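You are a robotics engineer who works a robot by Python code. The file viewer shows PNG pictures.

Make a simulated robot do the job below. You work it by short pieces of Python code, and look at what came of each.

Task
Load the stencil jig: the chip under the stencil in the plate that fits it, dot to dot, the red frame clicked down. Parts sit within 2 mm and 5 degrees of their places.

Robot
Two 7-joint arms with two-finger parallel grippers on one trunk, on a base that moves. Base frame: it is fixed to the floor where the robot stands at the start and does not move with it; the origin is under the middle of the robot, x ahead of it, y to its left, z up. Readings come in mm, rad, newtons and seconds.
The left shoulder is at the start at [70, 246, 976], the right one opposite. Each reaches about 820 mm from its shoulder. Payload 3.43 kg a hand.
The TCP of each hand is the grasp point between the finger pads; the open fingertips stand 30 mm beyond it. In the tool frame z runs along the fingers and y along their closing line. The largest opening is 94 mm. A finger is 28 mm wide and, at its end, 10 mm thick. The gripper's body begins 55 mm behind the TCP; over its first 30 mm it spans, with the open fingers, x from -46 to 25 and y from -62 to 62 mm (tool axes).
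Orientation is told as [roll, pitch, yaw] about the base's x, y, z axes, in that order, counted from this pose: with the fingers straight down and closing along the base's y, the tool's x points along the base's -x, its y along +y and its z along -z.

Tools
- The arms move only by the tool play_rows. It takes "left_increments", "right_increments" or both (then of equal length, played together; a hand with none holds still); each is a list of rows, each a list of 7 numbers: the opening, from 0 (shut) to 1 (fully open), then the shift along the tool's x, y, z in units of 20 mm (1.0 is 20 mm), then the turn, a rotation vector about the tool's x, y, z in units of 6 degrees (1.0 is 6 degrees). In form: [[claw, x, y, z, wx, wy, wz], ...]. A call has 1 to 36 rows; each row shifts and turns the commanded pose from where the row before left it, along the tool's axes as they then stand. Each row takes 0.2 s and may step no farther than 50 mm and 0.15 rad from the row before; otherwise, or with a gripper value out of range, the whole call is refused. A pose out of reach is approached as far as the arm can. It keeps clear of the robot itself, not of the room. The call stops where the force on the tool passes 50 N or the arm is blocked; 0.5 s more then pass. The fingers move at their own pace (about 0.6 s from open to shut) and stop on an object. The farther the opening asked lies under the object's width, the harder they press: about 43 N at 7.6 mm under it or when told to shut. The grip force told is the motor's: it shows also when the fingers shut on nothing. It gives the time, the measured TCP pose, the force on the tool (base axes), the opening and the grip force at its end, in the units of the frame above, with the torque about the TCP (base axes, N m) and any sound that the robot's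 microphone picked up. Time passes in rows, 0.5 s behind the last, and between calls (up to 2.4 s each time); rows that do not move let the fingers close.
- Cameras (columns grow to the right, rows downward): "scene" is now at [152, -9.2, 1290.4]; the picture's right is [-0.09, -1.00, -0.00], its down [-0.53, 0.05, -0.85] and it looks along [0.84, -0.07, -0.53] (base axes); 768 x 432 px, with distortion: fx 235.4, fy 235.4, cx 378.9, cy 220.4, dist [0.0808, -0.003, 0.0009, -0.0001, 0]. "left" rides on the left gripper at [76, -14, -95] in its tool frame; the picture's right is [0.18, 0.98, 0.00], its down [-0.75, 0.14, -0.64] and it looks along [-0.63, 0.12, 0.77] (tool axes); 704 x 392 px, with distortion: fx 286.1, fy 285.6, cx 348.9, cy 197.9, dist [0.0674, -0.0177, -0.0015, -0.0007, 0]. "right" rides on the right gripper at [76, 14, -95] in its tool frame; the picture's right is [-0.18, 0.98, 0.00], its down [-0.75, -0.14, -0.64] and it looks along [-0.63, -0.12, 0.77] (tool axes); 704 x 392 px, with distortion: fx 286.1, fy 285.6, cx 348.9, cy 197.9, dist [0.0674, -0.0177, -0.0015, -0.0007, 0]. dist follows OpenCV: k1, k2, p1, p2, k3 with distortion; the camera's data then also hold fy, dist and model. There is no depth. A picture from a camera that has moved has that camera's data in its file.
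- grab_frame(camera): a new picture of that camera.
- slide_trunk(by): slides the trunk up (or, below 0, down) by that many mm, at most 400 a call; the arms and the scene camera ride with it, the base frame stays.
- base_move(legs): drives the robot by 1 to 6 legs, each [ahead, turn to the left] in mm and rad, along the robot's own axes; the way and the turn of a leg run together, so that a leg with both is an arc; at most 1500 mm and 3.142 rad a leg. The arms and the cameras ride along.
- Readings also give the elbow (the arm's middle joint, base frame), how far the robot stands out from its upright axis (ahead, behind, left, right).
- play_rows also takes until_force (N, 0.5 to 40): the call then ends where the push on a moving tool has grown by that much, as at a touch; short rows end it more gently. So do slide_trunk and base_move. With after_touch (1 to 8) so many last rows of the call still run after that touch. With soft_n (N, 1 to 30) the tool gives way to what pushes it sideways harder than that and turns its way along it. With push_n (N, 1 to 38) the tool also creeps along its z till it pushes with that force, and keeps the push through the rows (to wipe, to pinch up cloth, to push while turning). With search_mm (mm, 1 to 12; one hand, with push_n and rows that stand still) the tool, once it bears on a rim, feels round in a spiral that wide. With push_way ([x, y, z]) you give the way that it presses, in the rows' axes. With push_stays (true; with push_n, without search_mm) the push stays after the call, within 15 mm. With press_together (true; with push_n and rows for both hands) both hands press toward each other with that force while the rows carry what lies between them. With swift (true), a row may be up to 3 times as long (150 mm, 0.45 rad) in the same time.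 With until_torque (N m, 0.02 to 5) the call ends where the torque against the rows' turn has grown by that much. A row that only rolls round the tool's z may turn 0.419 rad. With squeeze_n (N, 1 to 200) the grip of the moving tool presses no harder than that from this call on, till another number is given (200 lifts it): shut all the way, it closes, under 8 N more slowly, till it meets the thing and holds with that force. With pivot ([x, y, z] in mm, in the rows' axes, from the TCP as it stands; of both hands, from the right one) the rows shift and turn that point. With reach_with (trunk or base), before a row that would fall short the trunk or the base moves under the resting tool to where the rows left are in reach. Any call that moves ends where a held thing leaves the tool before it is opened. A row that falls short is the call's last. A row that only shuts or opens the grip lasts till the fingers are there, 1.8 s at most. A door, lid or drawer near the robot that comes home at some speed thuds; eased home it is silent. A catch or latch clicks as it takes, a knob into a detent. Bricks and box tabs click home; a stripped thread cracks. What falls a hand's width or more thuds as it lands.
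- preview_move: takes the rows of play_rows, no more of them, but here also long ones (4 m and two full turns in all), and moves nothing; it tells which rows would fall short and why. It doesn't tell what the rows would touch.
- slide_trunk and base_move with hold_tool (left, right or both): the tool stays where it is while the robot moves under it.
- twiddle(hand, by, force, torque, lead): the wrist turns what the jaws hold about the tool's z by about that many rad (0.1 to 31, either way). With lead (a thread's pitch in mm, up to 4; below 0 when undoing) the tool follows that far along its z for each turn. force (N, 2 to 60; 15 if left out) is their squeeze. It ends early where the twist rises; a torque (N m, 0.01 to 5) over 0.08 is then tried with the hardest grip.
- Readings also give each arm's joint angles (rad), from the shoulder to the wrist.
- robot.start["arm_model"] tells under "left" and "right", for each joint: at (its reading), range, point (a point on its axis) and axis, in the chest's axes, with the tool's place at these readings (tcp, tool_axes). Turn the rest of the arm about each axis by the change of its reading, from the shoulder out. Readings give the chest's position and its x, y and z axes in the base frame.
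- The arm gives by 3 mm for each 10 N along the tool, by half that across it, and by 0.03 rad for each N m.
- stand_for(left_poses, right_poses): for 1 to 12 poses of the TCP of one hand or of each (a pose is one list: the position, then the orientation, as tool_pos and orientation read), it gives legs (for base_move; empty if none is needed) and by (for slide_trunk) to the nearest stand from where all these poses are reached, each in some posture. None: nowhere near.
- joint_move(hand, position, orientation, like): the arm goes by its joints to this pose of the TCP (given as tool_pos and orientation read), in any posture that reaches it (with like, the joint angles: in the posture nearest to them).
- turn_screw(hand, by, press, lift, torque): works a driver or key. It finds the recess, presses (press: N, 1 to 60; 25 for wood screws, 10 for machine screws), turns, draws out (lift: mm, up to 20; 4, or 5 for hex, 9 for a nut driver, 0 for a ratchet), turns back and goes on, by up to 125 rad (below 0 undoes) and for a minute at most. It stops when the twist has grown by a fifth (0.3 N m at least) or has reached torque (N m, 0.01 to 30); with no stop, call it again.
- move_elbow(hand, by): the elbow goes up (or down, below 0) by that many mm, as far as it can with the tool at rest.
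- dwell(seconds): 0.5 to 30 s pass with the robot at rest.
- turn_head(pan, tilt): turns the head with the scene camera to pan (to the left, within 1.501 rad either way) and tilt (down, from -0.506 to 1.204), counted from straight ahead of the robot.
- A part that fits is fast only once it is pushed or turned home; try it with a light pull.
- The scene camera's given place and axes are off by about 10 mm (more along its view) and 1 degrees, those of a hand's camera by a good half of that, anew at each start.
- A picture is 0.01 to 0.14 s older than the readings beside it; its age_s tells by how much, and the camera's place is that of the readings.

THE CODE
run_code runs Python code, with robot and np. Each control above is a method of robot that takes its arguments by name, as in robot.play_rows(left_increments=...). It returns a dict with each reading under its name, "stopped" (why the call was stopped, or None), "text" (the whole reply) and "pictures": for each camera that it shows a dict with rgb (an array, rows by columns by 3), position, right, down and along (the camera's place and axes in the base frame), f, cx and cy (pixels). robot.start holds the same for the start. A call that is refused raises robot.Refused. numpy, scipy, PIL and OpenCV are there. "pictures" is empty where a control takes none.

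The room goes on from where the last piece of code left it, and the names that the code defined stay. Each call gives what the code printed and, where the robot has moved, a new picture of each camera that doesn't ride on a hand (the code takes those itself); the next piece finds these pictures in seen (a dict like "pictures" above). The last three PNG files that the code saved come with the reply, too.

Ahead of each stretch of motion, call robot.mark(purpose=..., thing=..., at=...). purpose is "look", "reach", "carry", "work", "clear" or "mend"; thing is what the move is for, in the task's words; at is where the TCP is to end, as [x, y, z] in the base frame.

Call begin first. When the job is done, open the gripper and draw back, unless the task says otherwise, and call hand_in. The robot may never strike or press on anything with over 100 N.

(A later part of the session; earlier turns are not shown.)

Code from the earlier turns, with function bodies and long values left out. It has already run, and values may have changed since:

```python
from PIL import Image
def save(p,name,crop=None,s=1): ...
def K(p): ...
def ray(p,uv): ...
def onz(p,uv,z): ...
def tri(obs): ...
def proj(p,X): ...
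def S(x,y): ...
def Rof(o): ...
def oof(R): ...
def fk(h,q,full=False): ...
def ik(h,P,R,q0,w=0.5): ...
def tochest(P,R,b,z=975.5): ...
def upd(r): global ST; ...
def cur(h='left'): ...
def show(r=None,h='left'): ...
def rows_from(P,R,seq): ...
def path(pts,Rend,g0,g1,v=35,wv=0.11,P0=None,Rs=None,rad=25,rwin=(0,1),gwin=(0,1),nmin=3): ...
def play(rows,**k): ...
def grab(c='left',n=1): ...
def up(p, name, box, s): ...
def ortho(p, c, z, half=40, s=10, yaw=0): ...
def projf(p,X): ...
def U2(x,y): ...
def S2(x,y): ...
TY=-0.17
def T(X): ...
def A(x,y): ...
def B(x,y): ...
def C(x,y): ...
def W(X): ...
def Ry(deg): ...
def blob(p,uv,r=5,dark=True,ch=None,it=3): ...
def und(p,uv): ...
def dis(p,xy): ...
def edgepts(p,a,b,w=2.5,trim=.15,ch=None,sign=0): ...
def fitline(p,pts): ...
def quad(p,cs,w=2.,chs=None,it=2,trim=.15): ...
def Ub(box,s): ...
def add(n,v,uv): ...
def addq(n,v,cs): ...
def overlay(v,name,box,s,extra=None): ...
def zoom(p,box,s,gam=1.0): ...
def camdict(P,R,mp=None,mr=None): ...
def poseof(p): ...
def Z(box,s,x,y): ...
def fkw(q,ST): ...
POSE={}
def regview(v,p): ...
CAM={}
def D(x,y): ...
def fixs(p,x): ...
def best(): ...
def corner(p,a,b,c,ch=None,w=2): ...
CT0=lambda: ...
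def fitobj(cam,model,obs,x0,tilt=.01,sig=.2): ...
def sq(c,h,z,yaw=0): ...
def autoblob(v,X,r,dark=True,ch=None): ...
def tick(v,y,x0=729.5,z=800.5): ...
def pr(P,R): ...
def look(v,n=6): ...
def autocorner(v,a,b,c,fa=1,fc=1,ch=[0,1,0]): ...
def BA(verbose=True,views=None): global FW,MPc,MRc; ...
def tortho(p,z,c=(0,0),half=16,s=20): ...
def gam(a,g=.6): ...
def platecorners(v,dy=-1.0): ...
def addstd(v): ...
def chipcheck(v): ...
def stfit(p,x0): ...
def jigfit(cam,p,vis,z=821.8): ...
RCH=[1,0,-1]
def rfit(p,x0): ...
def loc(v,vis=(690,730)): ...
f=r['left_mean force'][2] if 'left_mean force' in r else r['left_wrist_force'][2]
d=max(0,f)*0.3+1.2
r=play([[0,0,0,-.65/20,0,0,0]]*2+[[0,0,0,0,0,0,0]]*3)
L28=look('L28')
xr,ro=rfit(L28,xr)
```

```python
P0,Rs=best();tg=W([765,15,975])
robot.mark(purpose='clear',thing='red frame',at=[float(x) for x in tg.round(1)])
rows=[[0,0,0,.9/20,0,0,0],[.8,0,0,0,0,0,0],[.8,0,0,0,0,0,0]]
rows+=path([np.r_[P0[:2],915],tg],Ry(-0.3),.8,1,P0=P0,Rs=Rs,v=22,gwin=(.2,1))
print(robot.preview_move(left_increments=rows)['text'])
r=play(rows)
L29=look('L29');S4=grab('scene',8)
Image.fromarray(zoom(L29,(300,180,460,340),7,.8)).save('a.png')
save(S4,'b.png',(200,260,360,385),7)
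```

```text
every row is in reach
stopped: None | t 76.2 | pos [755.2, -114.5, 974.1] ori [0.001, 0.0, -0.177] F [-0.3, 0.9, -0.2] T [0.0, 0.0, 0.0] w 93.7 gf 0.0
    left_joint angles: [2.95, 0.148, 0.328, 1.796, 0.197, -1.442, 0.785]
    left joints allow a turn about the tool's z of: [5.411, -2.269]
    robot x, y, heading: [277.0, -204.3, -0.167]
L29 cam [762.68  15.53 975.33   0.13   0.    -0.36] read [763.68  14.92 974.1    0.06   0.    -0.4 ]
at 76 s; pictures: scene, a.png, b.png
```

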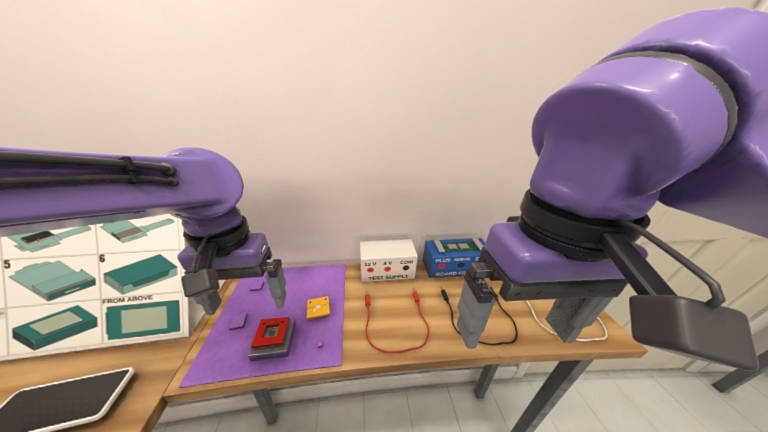

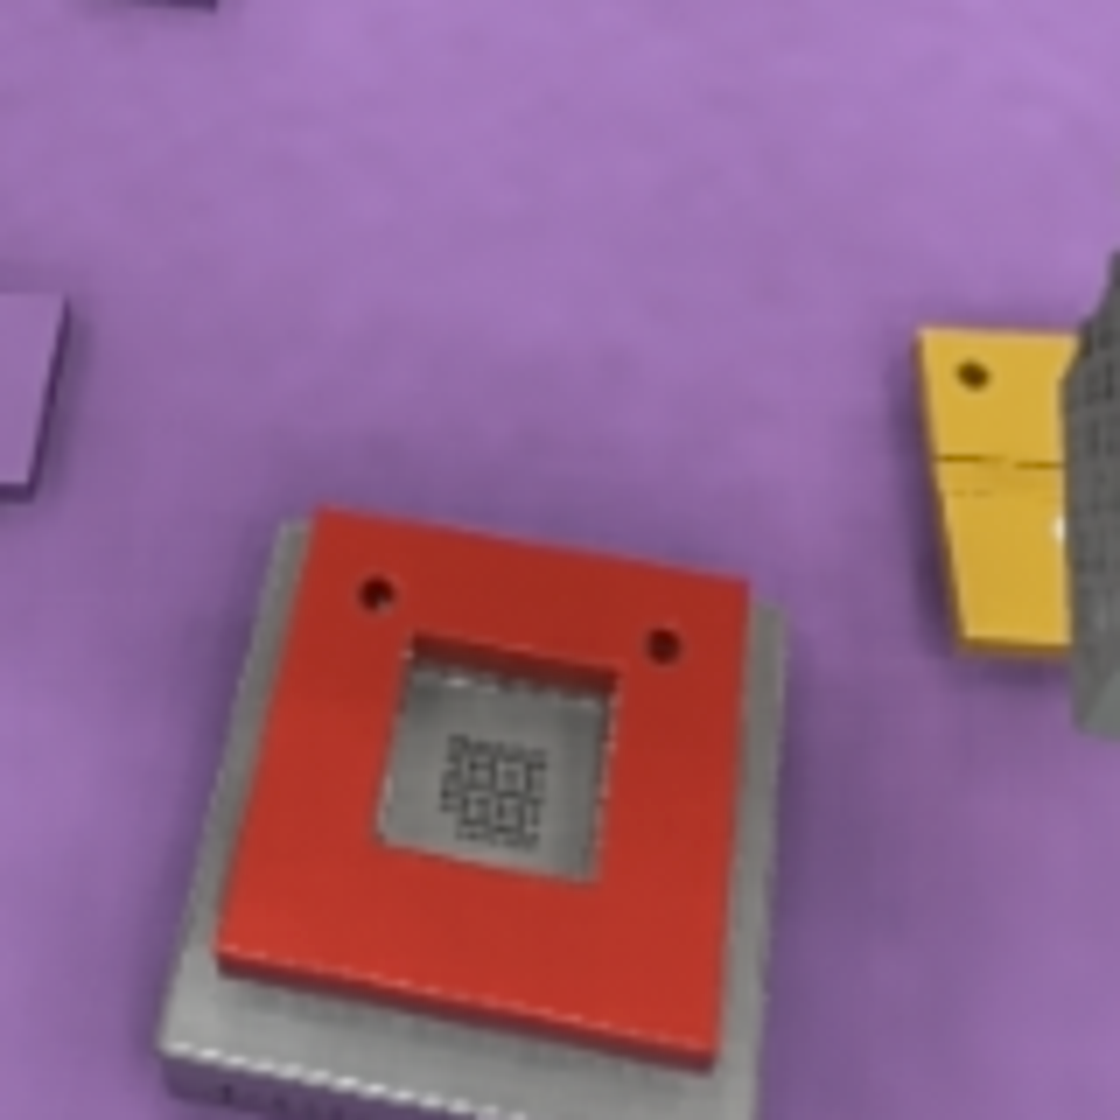

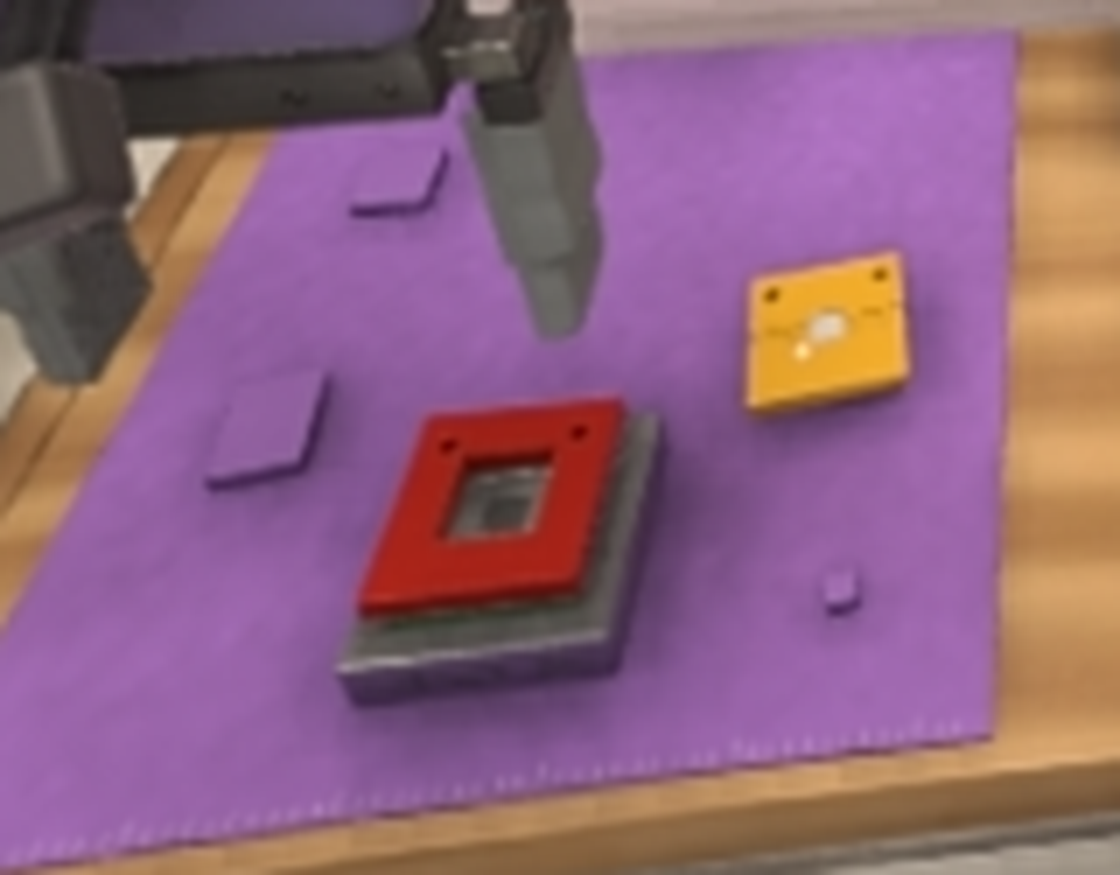

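```python
for k,y in enumerate((137.6,87.6)): add('mat_t%d'%k,'L29',tick('L29',y,726.8,803.3)[0])
BA(False);j=jigfit(CAM['L29'],L29,(690,730));print(j)
ua=Ub((300,180),7)
q=quad(L29,[ua(317,505),ua(749,581),ua(719,1057),ua(216,954)],1.5,chs=[RCH,[1,-1,0],[1,0,0],[1,-1,0]])
X=np.array([T(onz(CAM['L29'],uv,840.4)) for uv in q]);print(X.round(2),'centre',X.mean(0).round(2),'jig centre',(j['xn']+35,j['yc']))
print('sides',[round(float(np.linalg.norm(X[i]-X[i-1])),2) for i in range(4)],'yaw',np.degrees(np.arctan2(*(X[0]-X[3]+X[1]-X[2])[[1,0]])).round(2))
Image.fromarray(gam(ortho(CAM['L29'],W([784.4,7.5,0]),829,45,11,TY),.8)).save('a.png')
```

```text
rms 0.46 mount [-1.06  1.07 -5.55] [-0.09  0.1  -0.09] sd [0.34 0.28 0.72 0.3  0.33 0.34] finger [13.54  0.93 29.64]
{'c': (804.1, 0.8), 'g': (816.1, 0.8), 'gp': (814.8, 0.9), 'j': (824.5, 2.6), 'm': (803.1, 0.4), 'p': (828.6, 0.9), 'r': (811.9, 0.9), 's': (812.4, 0.7), 'y_dot': (816.0, 0.9)}
{'xn': 749.02, 'yc': 7.2, 'w': 70.1, 'yaw': -0.2}
[[811.58  34.82 840.4 ]
 [811.32 -21.26 840.4 ]
 [755.2  -20.81 840.4 ]
 [755.62  35.16 840.4 ]] centre [783.43   6.98 840.4 ] jig centre (784.02, 7.2)
sides [55.96, 56.07, 56.12, 55.97] yaw -0.4
at 76 s; pictures: a.png
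```

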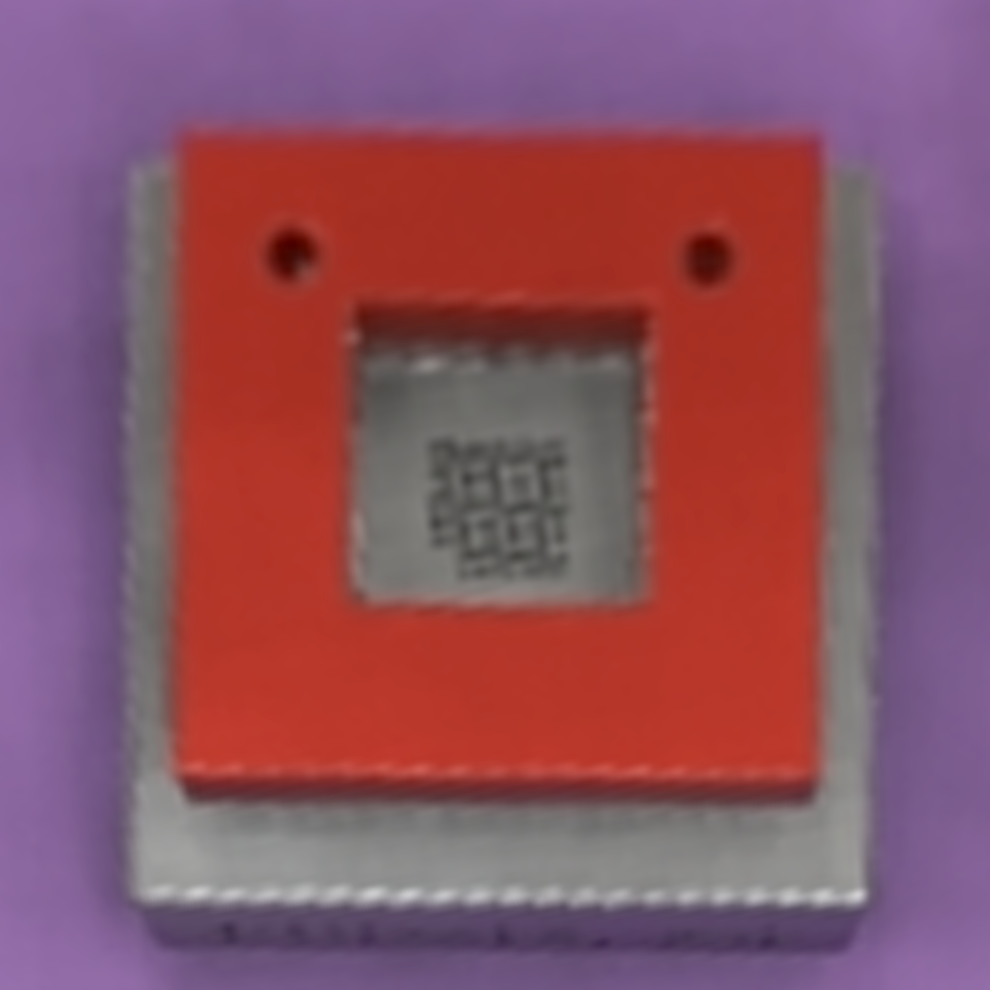

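Request:
hand_in()

```text
Handed in.
```

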